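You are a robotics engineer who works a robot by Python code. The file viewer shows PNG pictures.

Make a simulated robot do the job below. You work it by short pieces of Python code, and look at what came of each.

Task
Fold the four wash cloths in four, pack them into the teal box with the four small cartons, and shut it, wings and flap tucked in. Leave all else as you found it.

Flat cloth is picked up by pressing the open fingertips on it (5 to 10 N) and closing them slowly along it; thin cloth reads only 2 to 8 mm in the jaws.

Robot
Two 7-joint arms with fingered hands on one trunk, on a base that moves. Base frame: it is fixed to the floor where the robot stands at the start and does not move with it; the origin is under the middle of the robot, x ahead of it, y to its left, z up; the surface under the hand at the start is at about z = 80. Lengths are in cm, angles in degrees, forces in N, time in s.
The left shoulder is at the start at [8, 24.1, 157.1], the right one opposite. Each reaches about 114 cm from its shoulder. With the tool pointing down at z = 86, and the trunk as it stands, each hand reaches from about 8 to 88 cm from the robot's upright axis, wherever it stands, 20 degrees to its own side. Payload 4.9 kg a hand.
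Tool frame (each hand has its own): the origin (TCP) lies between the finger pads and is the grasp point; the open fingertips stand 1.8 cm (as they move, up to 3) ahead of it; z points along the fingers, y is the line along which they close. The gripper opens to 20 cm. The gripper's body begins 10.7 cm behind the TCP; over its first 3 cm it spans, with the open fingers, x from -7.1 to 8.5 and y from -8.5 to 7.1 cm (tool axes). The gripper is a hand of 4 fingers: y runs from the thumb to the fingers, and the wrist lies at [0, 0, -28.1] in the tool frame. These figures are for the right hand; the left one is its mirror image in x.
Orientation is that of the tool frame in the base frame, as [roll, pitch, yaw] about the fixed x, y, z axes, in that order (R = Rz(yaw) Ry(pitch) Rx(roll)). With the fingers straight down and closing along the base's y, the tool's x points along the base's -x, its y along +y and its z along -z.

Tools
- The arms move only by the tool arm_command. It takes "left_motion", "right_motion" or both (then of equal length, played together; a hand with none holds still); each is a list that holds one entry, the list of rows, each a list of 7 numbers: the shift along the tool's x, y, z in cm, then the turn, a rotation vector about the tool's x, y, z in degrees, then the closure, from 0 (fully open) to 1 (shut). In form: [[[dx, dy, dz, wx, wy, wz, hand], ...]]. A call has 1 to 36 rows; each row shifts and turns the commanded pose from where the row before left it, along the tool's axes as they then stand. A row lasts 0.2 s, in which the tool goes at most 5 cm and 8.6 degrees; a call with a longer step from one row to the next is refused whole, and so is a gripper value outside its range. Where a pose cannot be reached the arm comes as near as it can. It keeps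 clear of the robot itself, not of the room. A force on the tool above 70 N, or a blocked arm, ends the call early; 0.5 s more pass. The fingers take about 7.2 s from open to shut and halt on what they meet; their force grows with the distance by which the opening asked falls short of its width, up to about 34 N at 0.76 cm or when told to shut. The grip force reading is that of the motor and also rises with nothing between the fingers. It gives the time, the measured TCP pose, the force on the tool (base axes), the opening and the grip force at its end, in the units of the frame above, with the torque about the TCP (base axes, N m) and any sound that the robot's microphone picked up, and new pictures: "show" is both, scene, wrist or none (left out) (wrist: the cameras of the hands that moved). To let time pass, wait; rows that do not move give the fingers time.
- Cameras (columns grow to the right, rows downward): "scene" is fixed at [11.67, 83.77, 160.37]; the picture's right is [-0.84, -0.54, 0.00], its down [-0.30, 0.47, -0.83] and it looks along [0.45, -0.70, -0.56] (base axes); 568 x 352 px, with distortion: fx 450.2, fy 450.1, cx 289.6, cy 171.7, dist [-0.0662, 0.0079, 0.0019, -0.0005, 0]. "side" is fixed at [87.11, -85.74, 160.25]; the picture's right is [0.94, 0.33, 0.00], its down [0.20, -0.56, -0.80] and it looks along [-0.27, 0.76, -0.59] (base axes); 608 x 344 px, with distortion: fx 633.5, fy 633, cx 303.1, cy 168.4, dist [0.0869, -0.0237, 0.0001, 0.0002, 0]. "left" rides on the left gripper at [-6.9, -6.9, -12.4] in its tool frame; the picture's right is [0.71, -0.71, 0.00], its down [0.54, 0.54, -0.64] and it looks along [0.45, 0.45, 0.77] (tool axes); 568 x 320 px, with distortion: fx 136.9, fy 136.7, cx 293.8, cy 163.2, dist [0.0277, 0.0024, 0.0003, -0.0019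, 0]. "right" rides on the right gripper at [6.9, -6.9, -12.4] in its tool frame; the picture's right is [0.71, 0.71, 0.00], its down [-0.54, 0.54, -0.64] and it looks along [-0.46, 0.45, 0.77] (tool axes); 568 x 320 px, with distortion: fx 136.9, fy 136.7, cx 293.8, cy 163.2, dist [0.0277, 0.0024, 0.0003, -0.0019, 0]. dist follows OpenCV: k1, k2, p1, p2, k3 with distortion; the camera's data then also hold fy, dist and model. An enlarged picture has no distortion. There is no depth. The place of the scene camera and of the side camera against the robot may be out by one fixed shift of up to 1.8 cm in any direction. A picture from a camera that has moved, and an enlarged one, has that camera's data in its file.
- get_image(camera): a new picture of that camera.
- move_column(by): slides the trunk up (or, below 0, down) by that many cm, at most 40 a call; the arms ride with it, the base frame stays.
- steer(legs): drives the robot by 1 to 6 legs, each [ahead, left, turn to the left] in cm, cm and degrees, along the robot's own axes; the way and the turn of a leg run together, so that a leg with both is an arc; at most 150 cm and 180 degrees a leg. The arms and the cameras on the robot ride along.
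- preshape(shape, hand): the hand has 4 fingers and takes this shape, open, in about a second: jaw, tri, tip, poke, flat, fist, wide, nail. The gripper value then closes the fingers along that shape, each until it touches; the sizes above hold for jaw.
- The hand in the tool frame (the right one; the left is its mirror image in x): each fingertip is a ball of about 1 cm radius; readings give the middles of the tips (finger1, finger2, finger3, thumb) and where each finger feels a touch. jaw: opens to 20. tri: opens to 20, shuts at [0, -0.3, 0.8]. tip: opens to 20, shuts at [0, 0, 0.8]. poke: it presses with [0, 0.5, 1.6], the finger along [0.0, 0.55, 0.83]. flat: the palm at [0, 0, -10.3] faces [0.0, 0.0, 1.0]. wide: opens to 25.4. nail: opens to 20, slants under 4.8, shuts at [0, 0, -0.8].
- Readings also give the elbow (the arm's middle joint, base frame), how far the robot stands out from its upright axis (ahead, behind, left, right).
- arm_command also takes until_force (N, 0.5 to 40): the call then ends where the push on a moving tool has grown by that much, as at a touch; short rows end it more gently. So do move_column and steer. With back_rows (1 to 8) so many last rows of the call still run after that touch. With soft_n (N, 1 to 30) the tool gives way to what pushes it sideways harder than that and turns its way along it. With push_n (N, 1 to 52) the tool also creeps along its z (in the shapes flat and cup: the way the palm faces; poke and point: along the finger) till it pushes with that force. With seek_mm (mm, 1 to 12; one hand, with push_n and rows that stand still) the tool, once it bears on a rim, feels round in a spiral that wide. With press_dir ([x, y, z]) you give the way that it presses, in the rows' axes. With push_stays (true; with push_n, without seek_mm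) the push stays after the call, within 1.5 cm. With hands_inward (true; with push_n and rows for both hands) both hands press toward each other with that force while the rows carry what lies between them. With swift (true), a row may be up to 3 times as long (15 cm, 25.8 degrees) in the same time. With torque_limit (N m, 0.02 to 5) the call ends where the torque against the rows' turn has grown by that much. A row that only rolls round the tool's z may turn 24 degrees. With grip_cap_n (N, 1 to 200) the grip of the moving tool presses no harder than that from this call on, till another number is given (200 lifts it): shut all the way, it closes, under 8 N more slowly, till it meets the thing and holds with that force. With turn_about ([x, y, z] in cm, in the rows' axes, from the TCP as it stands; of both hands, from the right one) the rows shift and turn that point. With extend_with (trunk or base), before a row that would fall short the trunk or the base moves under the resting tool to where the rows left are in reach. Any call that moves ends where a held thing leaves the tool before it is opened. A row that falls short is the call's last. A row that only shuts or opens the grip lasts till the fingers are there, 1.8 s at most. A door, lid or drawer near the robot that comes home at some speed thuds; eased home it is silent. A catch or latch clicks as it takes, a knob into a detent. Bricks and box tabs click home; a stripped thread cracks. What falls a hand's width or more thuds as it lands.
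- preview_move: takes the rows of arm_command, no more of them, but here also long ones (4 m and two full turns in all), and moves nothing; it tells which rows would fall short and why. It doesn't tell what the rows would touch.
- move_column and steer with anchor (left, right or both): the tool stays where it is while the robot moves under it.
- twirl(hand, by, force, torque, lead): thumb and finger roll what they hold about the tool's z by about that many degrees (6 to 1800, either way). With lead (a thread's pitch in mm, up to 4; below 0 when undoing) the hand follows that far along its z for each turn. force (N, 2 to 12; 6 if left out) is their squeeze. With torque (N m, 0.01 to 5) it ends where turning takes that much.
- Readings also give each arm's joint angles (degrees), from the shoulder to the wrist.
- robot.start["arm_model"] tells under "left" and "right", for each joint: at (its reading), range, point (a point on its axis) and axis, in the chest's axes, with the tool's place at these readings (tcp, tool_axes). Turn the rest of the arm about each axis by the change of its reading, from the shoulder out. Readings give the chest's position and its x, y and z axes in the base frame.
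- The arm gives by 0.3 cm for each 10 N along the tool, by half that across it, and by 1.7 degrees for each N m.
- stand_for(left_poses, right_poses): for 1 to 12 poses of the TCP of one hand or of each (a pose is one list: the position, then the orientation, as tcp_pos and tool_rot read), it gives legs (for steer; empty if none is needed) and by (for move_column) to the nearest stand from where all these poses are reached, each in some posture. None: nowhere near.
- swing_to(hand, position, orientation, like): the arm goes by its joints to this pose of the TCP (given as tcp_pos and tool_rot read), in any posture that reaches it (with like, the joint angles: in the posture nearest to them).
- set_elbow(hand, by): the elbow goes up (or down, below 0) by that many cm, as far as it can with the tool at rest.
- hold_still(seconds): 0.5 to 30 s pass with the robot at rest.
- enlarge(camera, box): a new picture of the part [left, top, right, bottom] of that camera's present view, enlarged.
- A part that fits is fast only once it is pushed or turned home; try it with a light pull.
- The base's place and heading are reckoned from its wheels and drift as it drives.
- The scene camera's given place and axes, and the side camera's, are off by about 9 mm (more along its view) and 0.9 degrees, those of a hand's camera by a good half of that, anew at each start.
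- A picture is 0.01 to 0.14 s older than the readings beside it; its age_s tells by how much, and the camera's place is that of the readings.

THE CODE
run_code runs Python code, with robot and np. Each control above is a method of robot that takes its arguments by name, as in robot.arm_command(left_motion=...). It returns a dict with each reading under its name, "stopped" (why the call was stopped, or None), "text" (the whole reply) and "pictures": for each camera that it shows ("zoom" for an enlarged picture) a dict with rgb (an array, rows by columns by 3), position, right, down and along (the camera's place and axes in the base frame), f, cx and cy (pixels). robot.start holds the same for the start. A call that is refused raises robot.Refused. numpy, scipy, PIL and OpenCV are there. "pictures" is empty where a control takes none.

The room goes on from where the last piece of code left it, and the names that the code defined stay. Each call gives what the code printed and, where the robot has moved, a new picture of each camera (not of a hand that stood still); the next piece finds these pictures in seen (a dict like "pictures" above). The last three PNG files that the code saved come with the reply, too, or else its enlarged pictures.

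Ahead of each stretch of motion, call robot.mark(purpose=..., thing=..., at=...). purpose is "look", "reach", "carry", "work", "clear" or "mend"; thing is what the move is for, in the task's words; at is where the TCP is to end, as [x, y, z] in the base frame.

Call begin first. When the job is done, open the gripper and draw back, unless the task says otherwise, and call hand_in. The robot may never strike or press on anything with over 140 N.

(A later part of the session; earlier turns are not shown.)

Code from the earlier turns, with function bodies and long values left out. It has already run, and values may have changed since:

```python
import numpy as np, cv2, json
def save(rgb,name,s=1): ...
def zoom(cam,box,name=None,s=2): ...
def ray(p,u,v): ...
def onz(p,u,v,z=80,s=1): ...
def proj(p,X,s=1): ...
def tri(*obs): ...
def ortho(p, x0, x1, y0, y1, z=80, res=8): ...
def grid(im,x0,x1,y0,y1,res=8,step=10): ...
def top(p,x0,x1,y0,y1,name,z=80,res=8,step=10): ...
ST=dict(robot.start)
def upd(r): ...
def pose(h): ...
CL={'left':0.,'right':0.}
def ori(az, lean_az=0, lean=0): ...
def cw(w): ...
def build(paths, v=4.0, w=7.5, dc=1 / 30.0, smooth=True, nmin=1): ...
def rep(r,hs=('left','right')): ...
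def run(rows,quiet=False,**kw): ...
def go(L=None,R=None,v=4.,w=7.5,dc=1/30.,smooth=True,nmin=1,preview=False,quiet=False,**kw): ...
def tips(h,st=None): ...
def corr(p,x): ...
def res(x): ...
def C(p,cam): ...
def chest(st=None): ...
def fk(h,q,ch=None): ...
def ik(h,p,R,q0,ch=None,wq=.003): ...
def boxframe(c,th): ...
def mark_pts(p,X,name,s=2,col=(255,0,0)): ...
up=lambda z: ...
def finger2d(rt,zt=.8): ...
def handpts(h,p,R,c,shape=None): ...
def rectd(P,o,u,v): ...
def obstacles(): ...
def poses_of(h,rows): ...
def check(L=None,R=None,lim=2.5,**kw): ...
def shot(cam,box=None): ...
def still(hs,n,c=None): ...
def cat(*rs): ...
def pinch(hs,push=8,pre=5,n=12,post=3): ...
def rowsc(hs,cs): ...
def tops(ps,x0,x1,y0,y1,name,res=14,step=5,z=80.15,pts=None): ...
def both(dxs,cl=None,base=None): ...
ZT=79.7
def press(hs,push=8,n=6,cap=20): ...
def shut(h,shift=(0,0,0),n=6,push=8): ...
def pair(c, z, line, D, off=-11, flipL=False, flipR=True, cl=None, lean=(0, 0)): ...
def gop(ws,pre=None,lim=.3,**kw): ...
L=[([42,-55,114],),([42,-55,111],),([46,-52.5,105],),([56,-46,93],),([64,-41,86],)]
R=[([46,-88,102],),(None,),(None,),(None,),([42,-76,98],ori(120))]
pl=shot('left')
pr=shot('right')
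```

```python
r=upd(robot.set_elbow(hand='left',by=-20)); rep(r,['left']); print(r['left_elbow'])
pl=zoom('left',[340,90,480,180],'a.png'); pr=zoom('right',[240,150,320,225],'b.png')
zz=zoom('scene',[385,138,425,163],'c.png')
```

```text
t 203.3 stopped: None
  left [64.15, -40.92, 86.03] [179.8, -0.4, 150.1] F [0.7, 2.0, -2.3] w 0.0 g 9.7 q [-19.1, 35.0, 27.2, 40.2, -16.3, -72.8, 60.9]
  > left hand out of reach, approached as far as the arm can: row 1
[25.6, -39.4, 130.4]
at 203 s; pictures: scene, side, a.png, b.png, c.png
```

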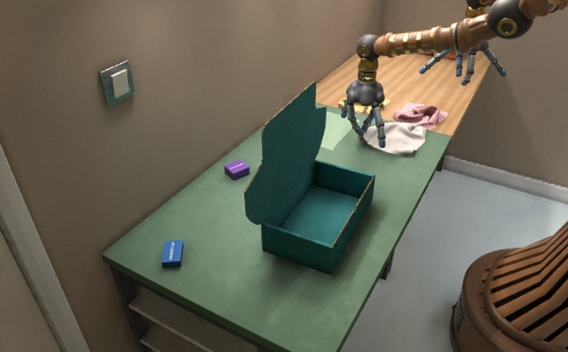

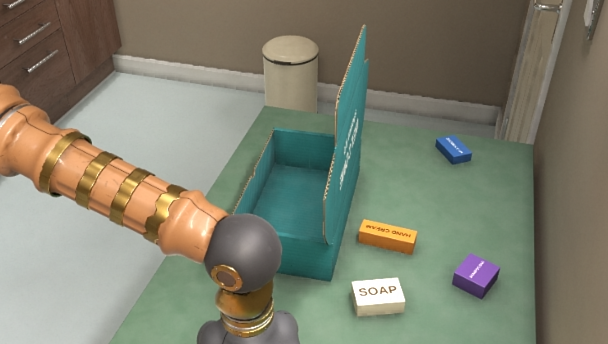

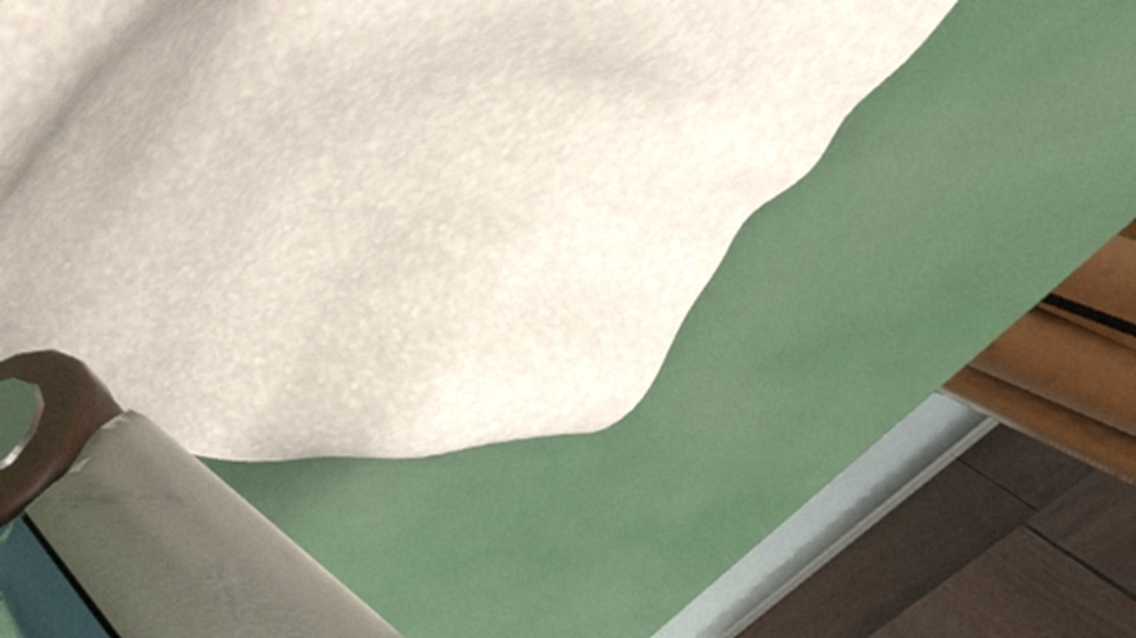

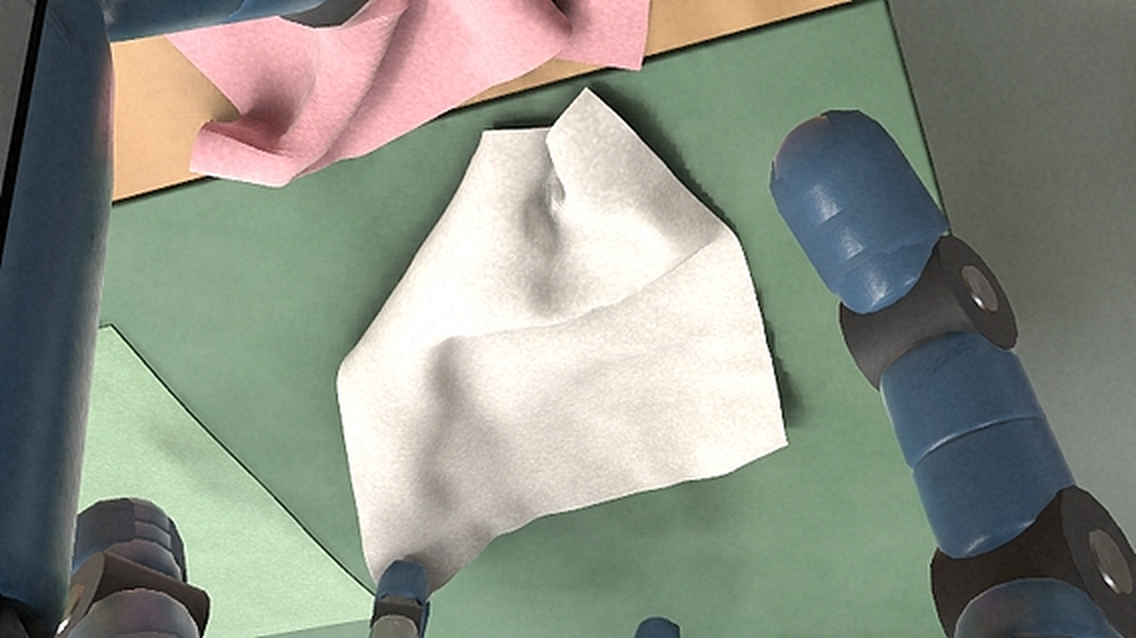

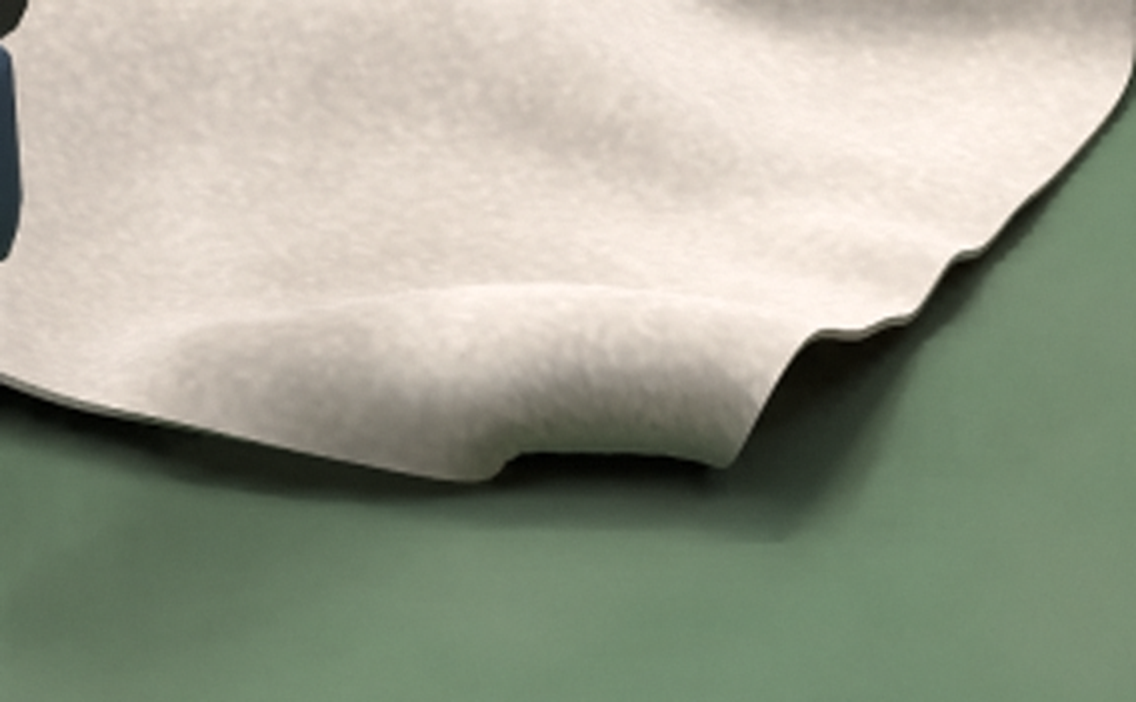

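```python
print(tri((pl,622,422,2),(pr,787,443,2)))
# refit the scene camera's shift against the told frame
zt=zoom('scene',[340,100,460,185])
known=[((992,298),onz(pr,887,0,ZT,2)*0+[38.8,-63.2,ZT]),((239,174),np.array([71.6,-55.3,ZT]))]
for uv,X in known: print(onz(C(zt,'scene'),*uv,ZT,2)-X)
sc=C(zz,'scene')
for uv,z in [((725,467),ZT),((815,335),81.2),((480,481),ZT+.1),((530,287),81.8)]: print(onz(sc,*uv,z,2))
```

```text
(array([ 46.25, -43.64,  81.68]), [0.27162247531514677, 0.27162247531514244])
[ 0.35 -1.92  0.  ]
[ 0.33 -2.22  0.  ]
[ 47.06 -44.68  79.7 ]
[ 46.56 -45.73  81.2 ]
[ 49.37 -42.61  79.8 ]
[ 49.55 -43.92  81.8 ]
at 203 s; pictures: 227_zoom.png
```

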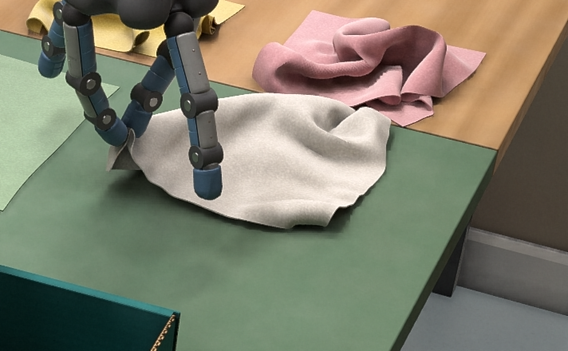

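```python
P=np.array([47.9,-43.2,80])
L=[([65.5,-42,86],ori(15)),(None,),(None,)]; R=[([44,-50,92],ori(122),cw(4.6)),(P+up(6),ori(122)),(P+up(2.05),)]
robot.mark(purpose='mend',thing='white wash cloth',at=list(P+up(2)))
if check(L,R)>.2:
    r=go(L,R,v=[3,2,1.2]); print(r['right_fingertips'])
    pr=zoom('right',[220,90,380,210],'a.png')
    r=run(rowsc(['right'],[1.0]*2),grip_cap_n=12); print(r['right_fingertips']); CL['right']=1.0
    pr=zoom('right',[240,110,360,195],'b.png')
    zz=zoom('scene',[365,125,435,170],'c.png')
```

```text
near (of 22 ): {('right', 'table'): (0.2, 21), 'hands': (0.0, 13)}
at 203 s; pictures: none, as the robot has not moved
```

```python
import io,contextlib
def qcheck(L,R):
    with contextlib.redirect_stdout(io.StringIO()): return check(L,R)
def handgap(a,b):
    A=handpts('left',np.array(a[0],float),a[1],a[2]); B=handpts('right',np.array(b[0],float),b[1],b[2])
    return round(float((np.linalg.norm(A[:,None,:3]-B[None,:,:3],axis=2)-A[:,None,3]-B[None,:,3]).min()),1)
for azl in (0,15,30,45):
    print(azl,[[handgap(([66,-42.5,86],ori(azl),1),(P+up(z),ori(azr),cw(4.6))) for z in (2,6,10)] for azr in (122,130)])
```

```text
0 [[2.1, 2.2, 2.8], [3.2, 3.5, 2.8]]
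15 [[3.9, 3.4, 1.8], [4.4, 3.2, 2.0]]
30 [[3.5, 1.4, -0.3], [2.5, 0.5, -0.8]]
45 [[1.5, -0.5, -2.5], [0.4, -1.5, -2.0]]
at 203 s; pictures: none, as the robot has not moved
```

```python
L=[([66,-42.5,86],ori(10)),(None,),(None,),(None,)]; R=[([39,-58,94],ori(122),cw(4.6)),([43,-46,89],),(P+up(5),),(P+up(2.05),)]
if check(L,R)>.15:
    r=go(L,R,v=[3,3,2,1.2]); print(r['right_fingertips'])
    pr=zoom('right',[220,90,380,210],'a.png')
    r=run(rowsc(['right'],[1.0]*2),grip_cap_n=12); print(r['right_fingertips']); CL['right']=1.0
    pr=zoom('right',[240,110,360,195],'b.png')
    zz=zoom('scene',[365,125,435,170],'c.png')
```

```text
near (of 26 ): {('right', 'table'): (0.2, 25), 'hands': (2.1, 17)}
t 207.0 stopped: None
  left [66.04, -42.52, 86.01] [-179.9, 0.3, 100.1] F [1.1, 0.8, -1.5] w 0.0 g 10.4 q [-14.9, 39.6, 18.7, 30.4, -12.3, -68.8, 14.5]
  right [42.52, -47.36, 89.39] [-179.7, 0.0, -147.9] F [-0.2, 0.9, -0.1] w 4.56 g 0.0 q [15.2, 28.6, -80.6, 77.4, 28.0, -83.4, -61.0]
  > right hand out of reach, approached as far as the arm can: row 12 (row 12: the arm would meet the other arm; short by 0.7 cm and 0.0 degrees)
  > left joints allow a turn about the tool's z of: [190.0, 0.0]
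  > right joints allow a turn about the tool's z of: [250.0, -140.0]
[[14.57, -0.02, -1.31], [-0.01, 3.3, 0.83], [-14.02, -0.02, -0.82], [-0.06, -3.28, 0.88]]
t 209.1 stopped: None
  right [42.55, -47.38, 89.41] [-179.7, 0.0, -147.9] F [-0.4, 1.2, -0.6] w 0.0 g 3.4 q [15.2, 28.7, -80.6, 77.5, 28.0, -83.4, -61.0]
  > right joints allow a turn about the tool's z of: [250.0, -140.0]
[[14.12, 0.03, -0.85], [0.05, 0.94, 0.92], [-14.32, -0.04, -1.12], [0.03, -0.68, 0.89]]
at 210 s; pictures: scene, right, left, side, a.png, b.png, c.png
```

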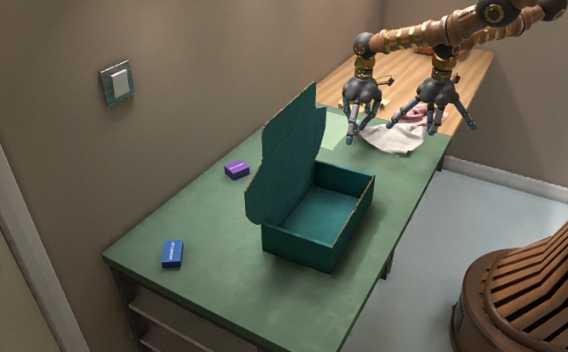

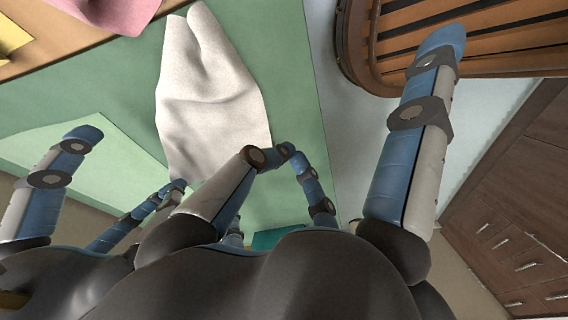

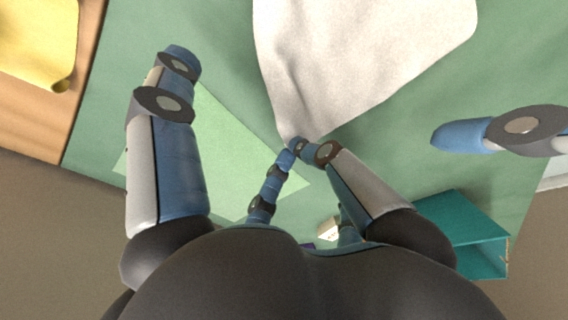

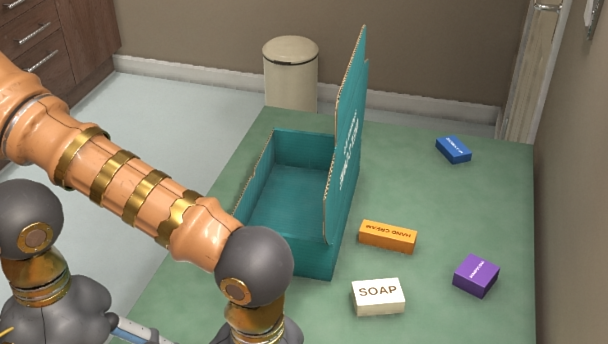

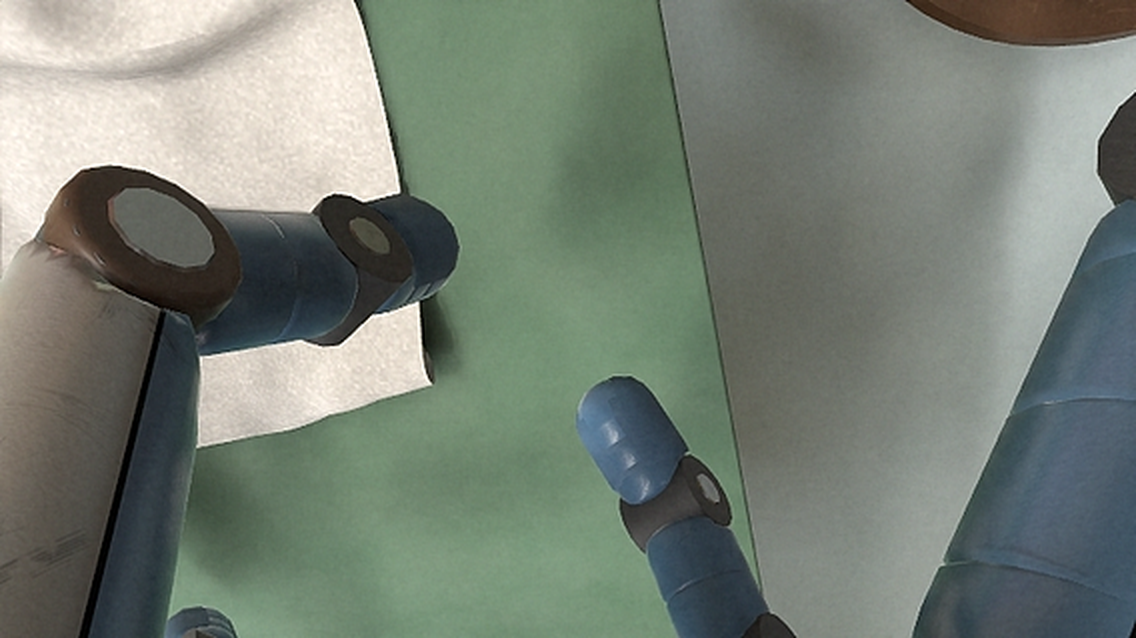

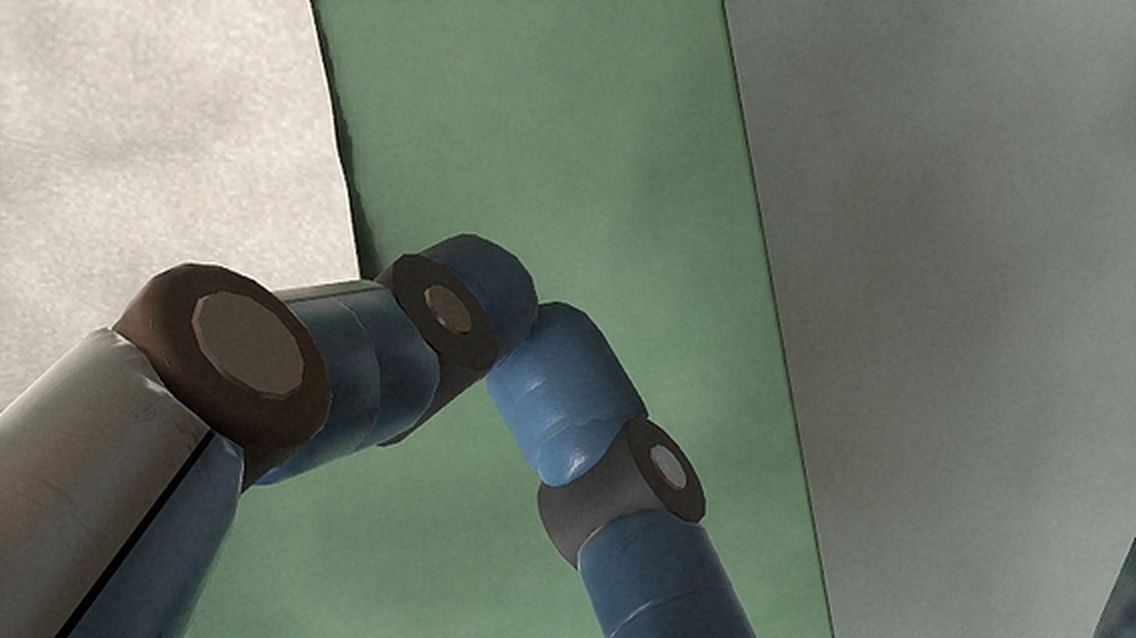

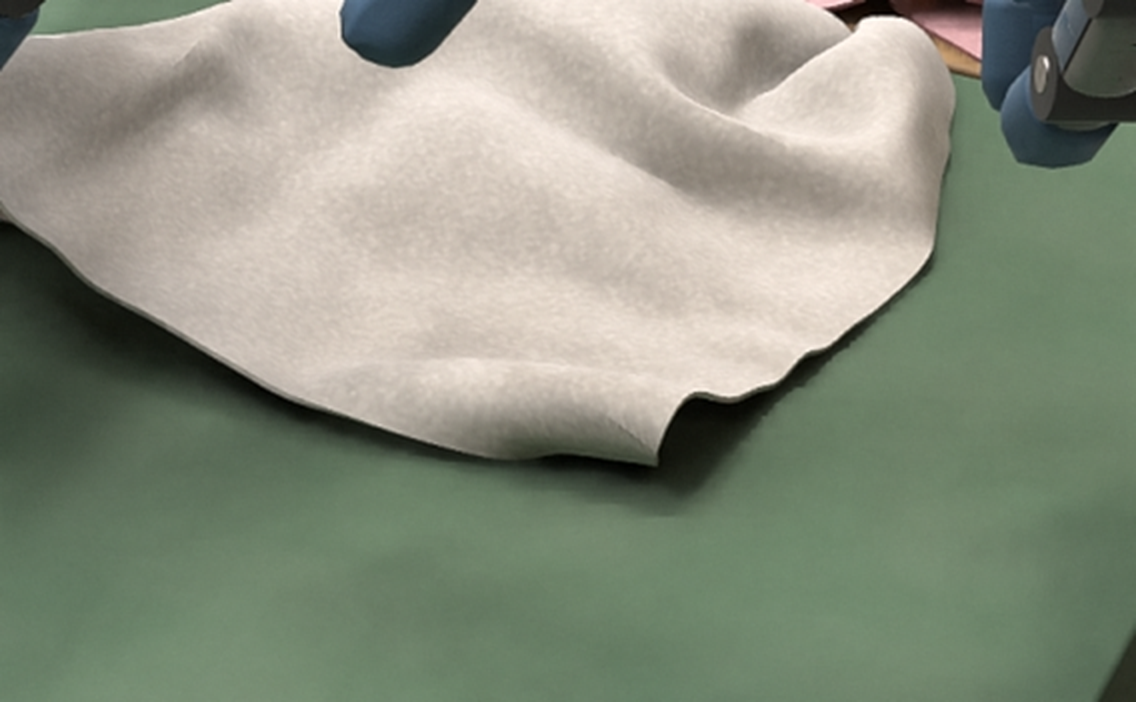

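```python
class Short(Exception): pass
_run=run
def run(rows,quiet=False,**kw):
    r=_run(rows,quiet,**kw)
    if 'out of reach' in r['text']:
        if quiet: rep(r,list(rows))
        raise Short('fell short')
    return r
def pv(L=None,R=None):
    paths={}
    if L: paths['left']=L
    if R: paths['right']=R
    for k in (1,1.5,2,3,5):
        rows=build(paths,4*k,8*k,1,False)
        if len(next(iter(rows.values())))<=36: break
    t=robot.preview_move(**{h+'_motion':[rows[h]] for h in rows})['text']
    ok='every row is in reach' in t
    if not ok: print([l for l in t.split('\n') if 'fingertips' not in l])
    return ok
def mv(L=None,R=None,lim=.15,**kw):
    a=check(L,R); b=pv(L,R)
    if a<lim or not b: raise Short('not run')
    return go(L,R,**kw)
r=upd(robot.move_column(by=-8,anchor='left')) if False else None
q=np.array(ST['left_joint angles']); p,R_,_=fk('left',q)
ch=chest(); 
for dz in (0,-8):
  ch2=(ch[0]+[0,0,dz],ch[1])
  qa,_,_=ik('left',p,R_,q,ch2)
  for q0 in ([10,50,-60,50,50,-70,0.],[20,55,-85,55,60,-60,-10.]):
    qt,e,el=ik('left',p+up(1),R_,np.array(q0),ch2); print(dz,qa,qt,round(e,2),el)
    for s in (.25,.5,.75): 
        a=fk('left',qa+s*(qt-qa),ch2); print('    ',a[0]-p)
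```

```text
0 [-14.9  39.6  18.6  30.4 -12.3 -68.8  14.5] [  8.62  44.33 -60.02  34.59  41.33 -66.76  33.25] 0.0 [ 30.76 -30.28 134.39]
     [ 3.59 -0.85  2.91]
     [ 4.75 -1.57  4.15]
     [ 3.52 -1.52  3.46]
0 [-14.9  39.6  18.6  30.4 -12.3 -68.8  14.5] [ 11.19  49.57 -80.52  34.59  58.08 -62.18  37.55] 0.0 [ 32.47 -28.95 136.45]
     [ 5.45 -2.71  4.55]
     [ 6.98 -4.59  6.36]
     [ 4.99 -4.13  4.96]
-8 [-18.64  33.65  19.    52.98 -10.16 -85.08  13.15] [ 17.52  42.02 -60.09  54.87  36.14 -80.85  37.97] 0.0 [ 28.92 -25.61 125.08]
     [ 4.3  -2.06  4.05]
     [ 5.66 -3.14  5.73]
     [ 4.21 -2.65  4.62]
-8 [-18.64  33.65  19.    52.98 -10.16 -85.08  13.15] [ 21.63  50.51 -81.26  54.87  52.54 -74.05  45.08] 0.0 [ 31.77 -22.57 128.97]
     [ 6.86 -5.08  6.81]
     [ 8.71 -7.83  9.55]
     [ 6.3  -6.61  7.24]
at 210 s; pictures: none, as the robot has not moved
```

```python
robot.mark(purpose='mend',thing='white wash cloth',at=list(P+up(2)))
r=upd(robot.move_column(by=-8,anchor='both')); rep(r); print(r['left_elbow'])
R=[([43,-46,89],None,cw(4.6)),(P+up(5),),(P+up(2.05),)]
if not pv(None,R):
    r=upd(robot.steer(legs=[[2,13,0]],anchor='both')); rep(r); print(r['left_elbow'],r['robot x, y, heading'])
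    print(pv(None,R))
pl=shot('left'); pr=shot('right'); tops([pl,pr],30,75,-70,-28,'b.png',res=15,z=ZT)
pr=zoom('right',[220,110,330,210],'a.png')
```

```text
t 210.2 stopped: None
  left [66.06, -42.55, 86.01] [-179.9, 0.3, 100.1] F [1.2, 0.8, -1.5] w 0.0 g 9.7 q [-14.9, 39.6, 18.6, 30.4, -12.3, -68.8, 14.5]
  right [42.55, -47.38, 89.41] [-179.7, 0.0, -147.9] F [-0.1, 1.1, -0.5] w 0.0 g 3.1 q [15.2, 28.7, -80.6, 77.5, 28.0, -83.4, -61.0]
  > left hand out of reach, approached as far as the arm can: row 1
[28.7, -38.6, 133.0]
['right hand would fall short: row 1, 2 (row 1: the arm would meet the other arm; short by 3.6 cm and 0.0 degrees; another posture of the arm reaches the last pose; with extend_with the robot looks for a place from which the rows are in reach)']
t 210.9 stopped: None
  left [66.06, -42.55, 86.01] [-179.9, 0.3, 100.1] F [1.2, 0.8, -1.6] w 0.0 g 10.1 q [-14.9, 39.6, 18.6, 30.4, -12.3, -68.8, 14.5]
  right [42.55, -47.38, 89.41] [-179.7, 0.0, -147.9] F [-0.3, 1.0, -0.4] w 0.0 g 3.0 q [15.2, 28.7, -80.6, 77.5, 28.0, -83.4, -61.0]
  > cut short: leg 1
[28.7, -38.6, 133.0] [-9.78, -56.27, 0.4]
['right hand would fall short: row 1, 2 (row 1: the arm would meet the other arm; short by 3.6 cm and 0.0 degrees; another posture of the arm reaches the last pose; with extend_with the robot looks for a place from which the rows are in reach)']
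False
at 211 s; pictures: scene, side, b.png, a.png
```

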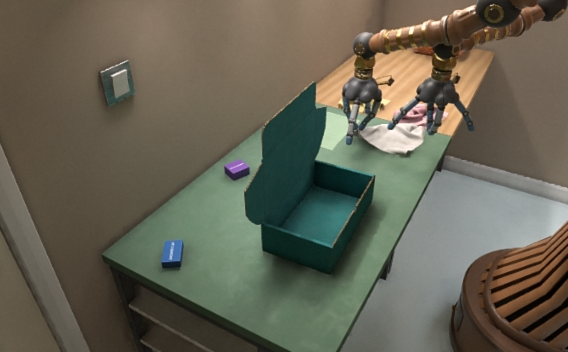

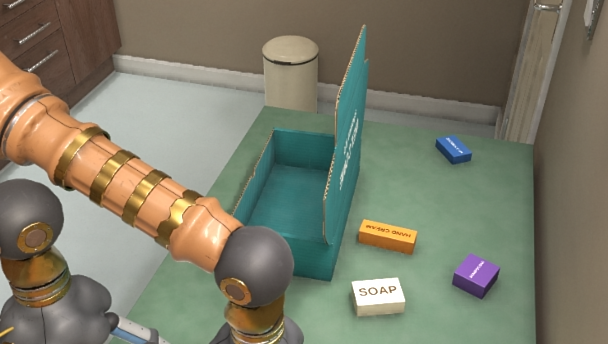

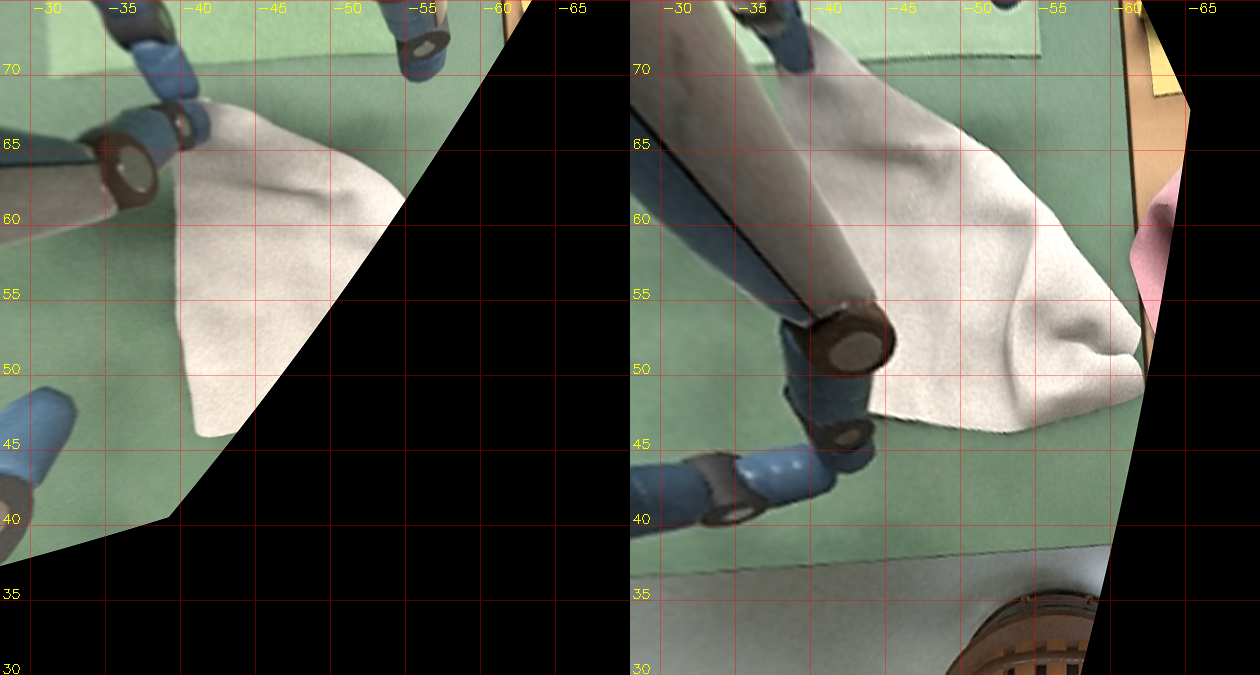

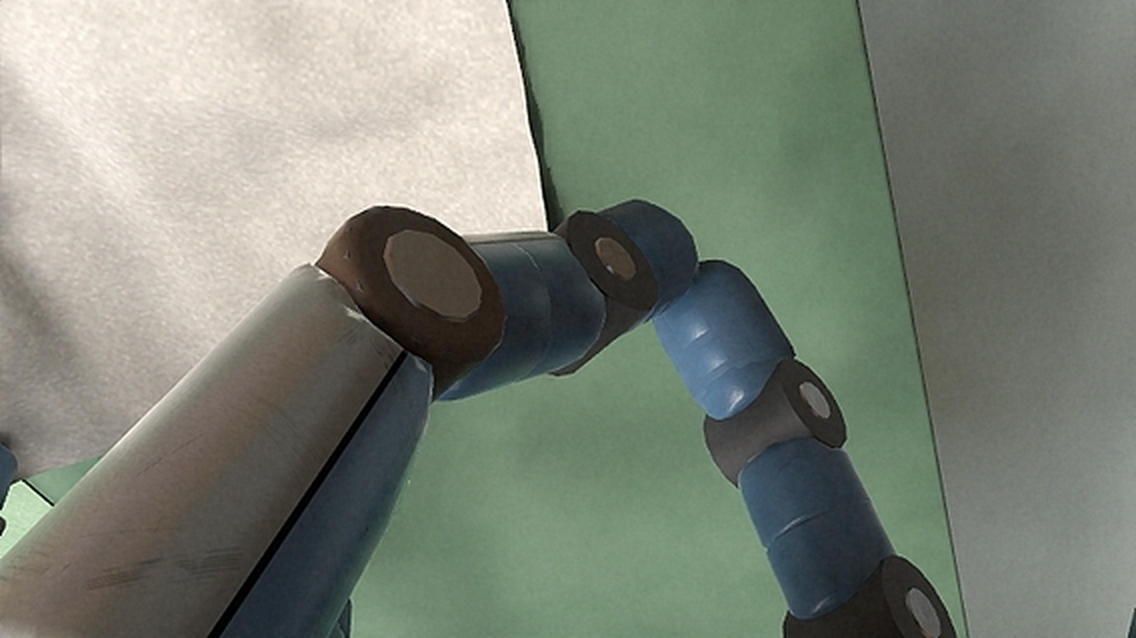

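```python
CL['right']=1.0
r=mv(R=[([40,-58,89],None,cw(4.6))],v=3,quiet=True)
r=upd(robot.steer(legs=[[2,15,0]],anchor='both')); rep(r); print(r['left_elbow'],r['robot x, y, heading'])
r=upd(robot.move_column(by=-6,anchor='both')); rep(r); print(r['left_elbow'])
R=[([44,-47,87],None,cw(4.6)),(P+[1,.5,5],),(P+[1,.5,2.05],)]
print(pv(None,R))
pl=shot('left'); pr=shot('right'); tops([pl,pr],30,75,-70,-28,'b.png',res=15,z=ZT)
pr=zoom('right',[220,130,330,230],'a.png'); pl=zoom('left',[400,0,540,100],'c.png')
```

```text
near (of 7 ): {'hands': (2.0, 1)}
t 215.8 stopped: None
  left [66.06, -42.68, 85.96] [-179.9, 0.2, 100.1] F [0.7, 0.9, -0.6] w 0.0 g 9.7 q [-21.0, 45.2, 17.1, 19.1, -13.2, -63.5, 24.3]
  right [39.97, -58.08, 89.04] [-179.8, 0.1, -147.9] F [0.4, -0.2, -0.5] w 4.52 g 0.0 q [67.5, 28.4, -114.3, 96.7, 25.4, -84.6, -74.5]
  > cut short: leg 1
[31.8, -32.8, 136.3] [-8.65, -45.9, 0.2]
t 217.5 stopped: None
  left [65.87, -42.58, 86.08] [-179.9, 0.2, 100.1] F [0.7, 0.8, -1.1] w 0.0 g 10.3 q [-25.6, 36.3, 18.4, 45.6, -10.7, -80.4, 22.0]
  right [39.95, -58.06, 89.04] [-179.8, 0.1, -147.9] F [1.1, -0.5, -0.6] w 4.52 g 0.0 q [68.2, 29.9, -112.7, 105.0, 27.0, -92.1, -73.0]
[26.4, -33.3, 125.2]
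['right hand would fall short: row 4, 5 (row 4: the arm would meet the other arm; short by 1.3 cm and 0.0 degrees; the last pose is in reach with the trunk moved by 5.0 cm; with extend_with the robot looks for a place from which the rows are in reach)']
False
at 218 s; pictures: scene, right, side, b.png, a.png, c.png
```

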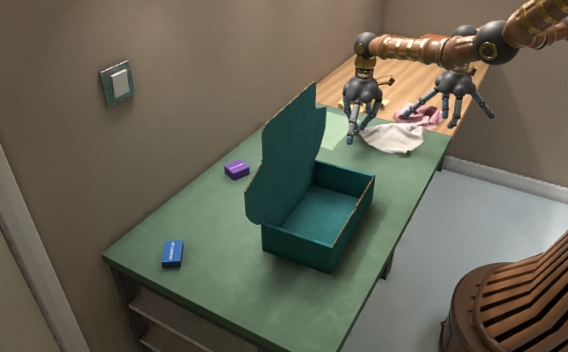

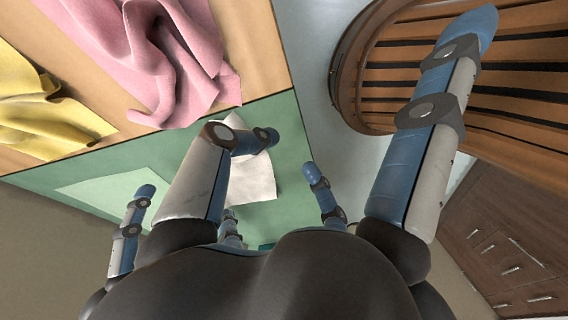

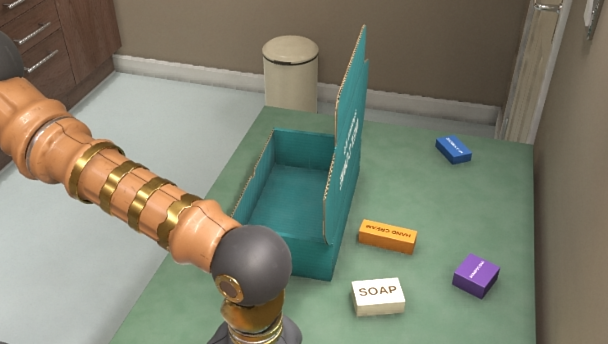

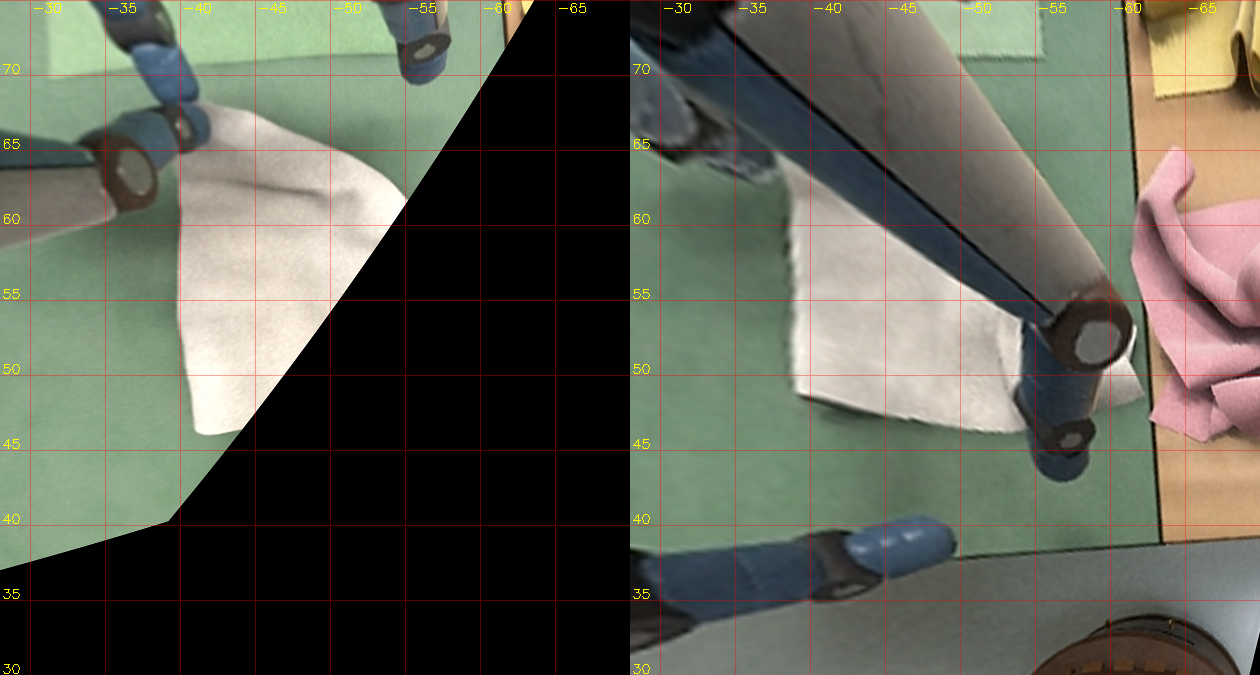

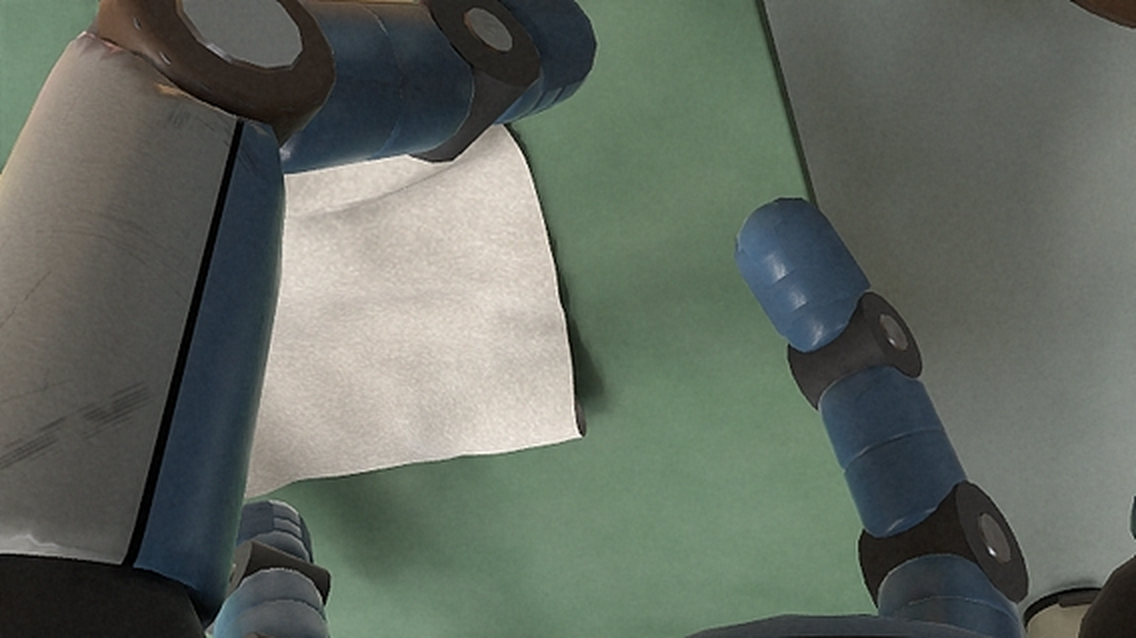

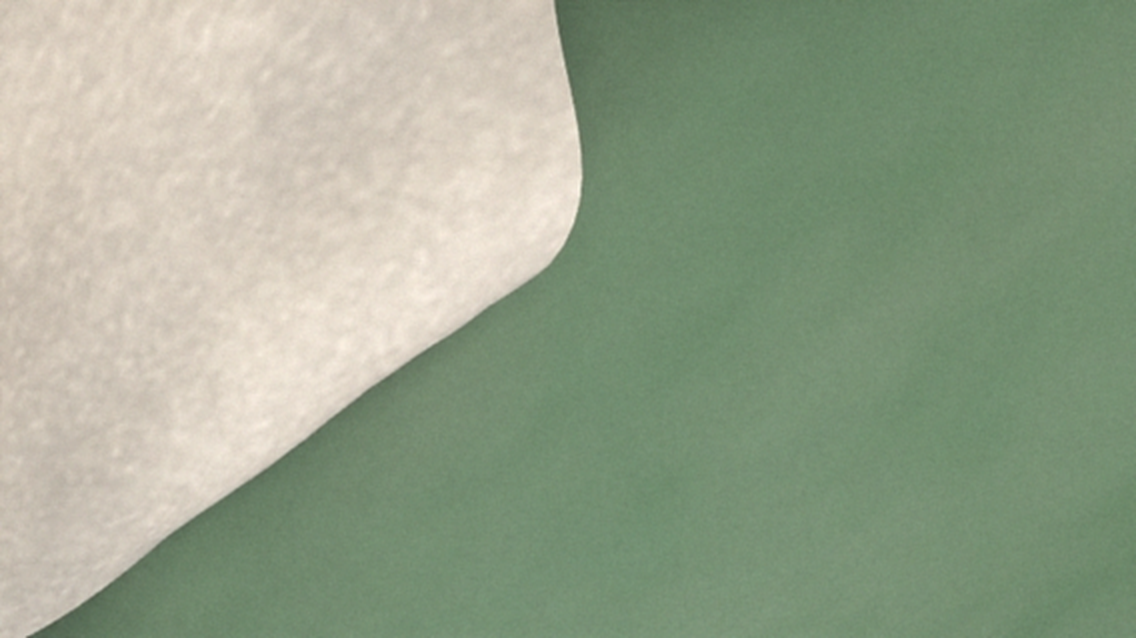

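```python
X,e=tri((pl,570,235,2),(pr,580,436,2)); print(X,e)
P=np.array([49.3,-42.0,80])
best=None
for pL in ([64.5,-38,88],[65,-39,89],[65.5,-40,90]):
  for azl in (0,15,30):
    for azr in (100,110,122,130):
        g=min(handgap((pL,ori(azl),1),(P+up(z),ori(azr),cw(4.6))) for z in (2,5))
        if g>1.2: print(pL,azl,azr,g)
```

```text
[ 47.62 -42.11  81.88] [0.15699868539336573, 0.1569986853933613]
[64.5, -38, 88] 30 130 1.6
[65, -39, 89] 30 122 1.8
[65, -39, 89] 30 130 2.2
[65.5, -40, 90] 15 130 1.5
[65.5, -40, 90] 30 110 1.5
[65.5, -40, 90] 30 122 2.6
[65.5, -40, 90] 30 130 2.3
at 218 s; pictures: none, as the robot has not moved
```

```python
P=np.array([49.3,-42.0,80])
L=[([65.3,-39.7,90],ori(30)),(None,),(None,)]; R=[([44,-47,87],ori(122),cw(4.6)),(P+up(5),),(P+up(2.05),)]
r=mv(L,R,v=[3,2,1.2]); print(r['right_fingertips'])
pr=zoom('right',[220,90,380,210],'a.png')
```

```text
near (of 13 ): {('right', 'table'): (0.2, 12), 'hands': (2.3, 12)}
['right hand would fall short: row 5 (row 5: the arm would meet the other arm; short by 2.7 cm and 0.0 degrees; the last pose is in reach with the trunk moved by 5.0 cm; with extend_with the robot looks for a place from which the rows are in reach)']
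Traceback (most recent call last):
  File "code63", line 4, in <module>
    r=mv(L,R,v=[3,2,1.2]); print(r['right_fingertips'])
  File "code59", line 23, in mv
    if a<lim or not b: raise Short('not run')
                       ^^^^^^^^^^^^^^^^^^^^^^
Short: not run
at 218 s; pictures: scene, side
```

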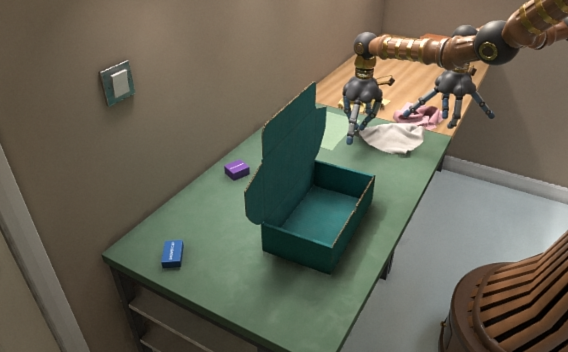

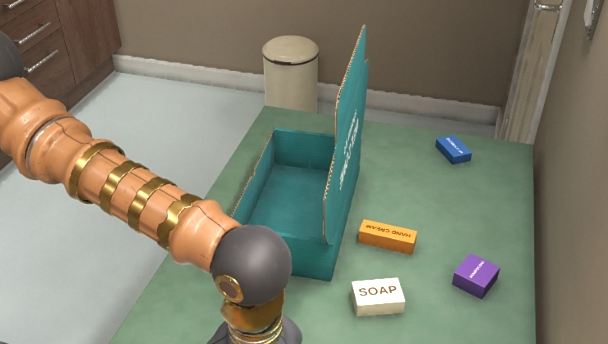

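```python
def qpv(L,R):
    with contextlib.redirect_stdout(io.StringIO()): return pv(L,R)
R=[([44,-47,87],ori(122),cw(4.6)),(P+up(5),),(P+up(2.05),)]
good=[]
for pL in ([66,-42,87],[66,-39,87]):
  for azl in (5,25):
    for lean in ((0,0),(-90,20),(-135,20)):
        L=[(pL,ori(azl,*lean)),(None,),(None,)]
        g=qcheck(L,R); ok=qpv(L,R) if g>.1 else None
        print(pL,azl,lean,g,ok)
```

```text
[66, -42, 87] 5 (0, 0) 0.2 False
[66, -42, 87] 5 (-90, 20) 0.2 True
[66, -42, 87] 5 (-135, 20) 0.2 True
[66, -42, 87] 25 (0, 0) 0.2 False
[66, -42, 87] 25 (-90, 20) 0.2 True
[66, -42, 87] 25 (-135, 20) 0.2 False
[66, -39, 87] 5 (0, 0) -0.4 None
[66, -39, 87] 5 (-90, 20) -1.7 None
[66, -39, 87] 5 (-135, 20) 0.2 True
[66, -39, 87] 25 (0, 0) 0.2 False
[66, -39, 87] 25 (-90, 20) 0.2 True
[66, -39, 87] 25 (-135, 20) 0.2 True
at 218 s; pictures: scene, side
```

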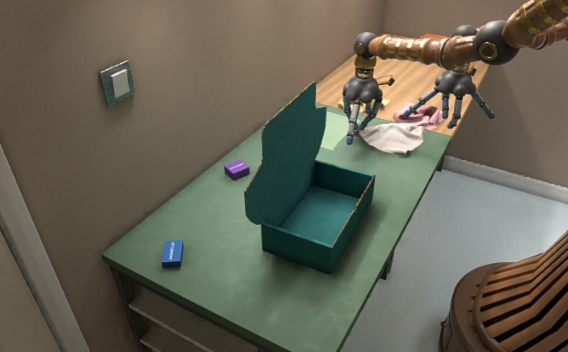

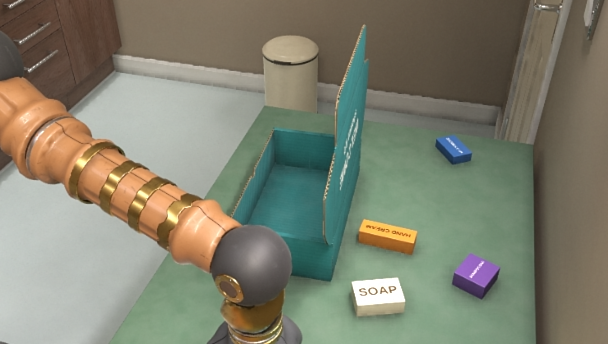

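```python
L=[([66,-42,87.3],ori(22,-90,20)),(None,),(None,)]
r=mv(L,R,v=[3,2,1.2]); print(r['right_fingertips'])
pr=zoom('right',[220,90,380,210],'a.png')
r=run(rowsc(['right'],[1.0]*2),grip_cap_n=12); print(r['right_fingertips']); CL['right']=1.0
pr=zoom('right',[240,110,360,195],'b.png')
zz=zoom('scene',[365,125,435,170],'c.png')
```

```text
near (of 13 ): {('right', 'table'): (0.2, 12), 'hands': (1.8, 10)}
t 220.7 stopped: None
  left [66.02, -41.96, 87.3] [-172.5, 18.5, 113.2] F [2.0, 0.4, -0.3] w 0.0 g 9.7 q [-23.4, 32.9, 28.1, 52.5, 5.2, -82.2, 20.1]
  right [49.35, -41.95, 82.0] [-179.8, 0.0, -147.9] F [0.4, 0.4, 0.7] w 4.52 g 0.1 q [17.0, 31.4, -78.7, 71.2, 30.8, -79.7, -67.9]
  > left joints allow a turn about the tool's z of: [200.0, -170.0]
  > right joints allow a turn about the tool's z of: [260.0, -120.0]
[[14.61, 0.06, -1.36], [0.01, 3.16, 0.89], [-14.6, -0.05, -1.35], [-0.03, -3.26, 0.81]]
t 224.3 stopped: None
  right [49.37, -41.95, 82.04] [-179.8, 0.0, -147.9] F [1.4, 0.7, 1.0] w 0.17 g 11.7 q [17.0, 31.4, -78.7, 71.2, 30.8, -79.7, -67.9]
  > right_touch: [-, [-0.09, 0.51, 2.13], -, -]
  > right joints allow a turn about the tool's z of: [260.0, -120.0]
[[12.69, 0.07, 0.06], [0.0, 0.42, 0.89], [-12.61, -0.06, 0.14], [0.0, -1.46, 0.68]]
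at 225 s; pictures: scene, right, left, side, a.png, b.png, c.png
```

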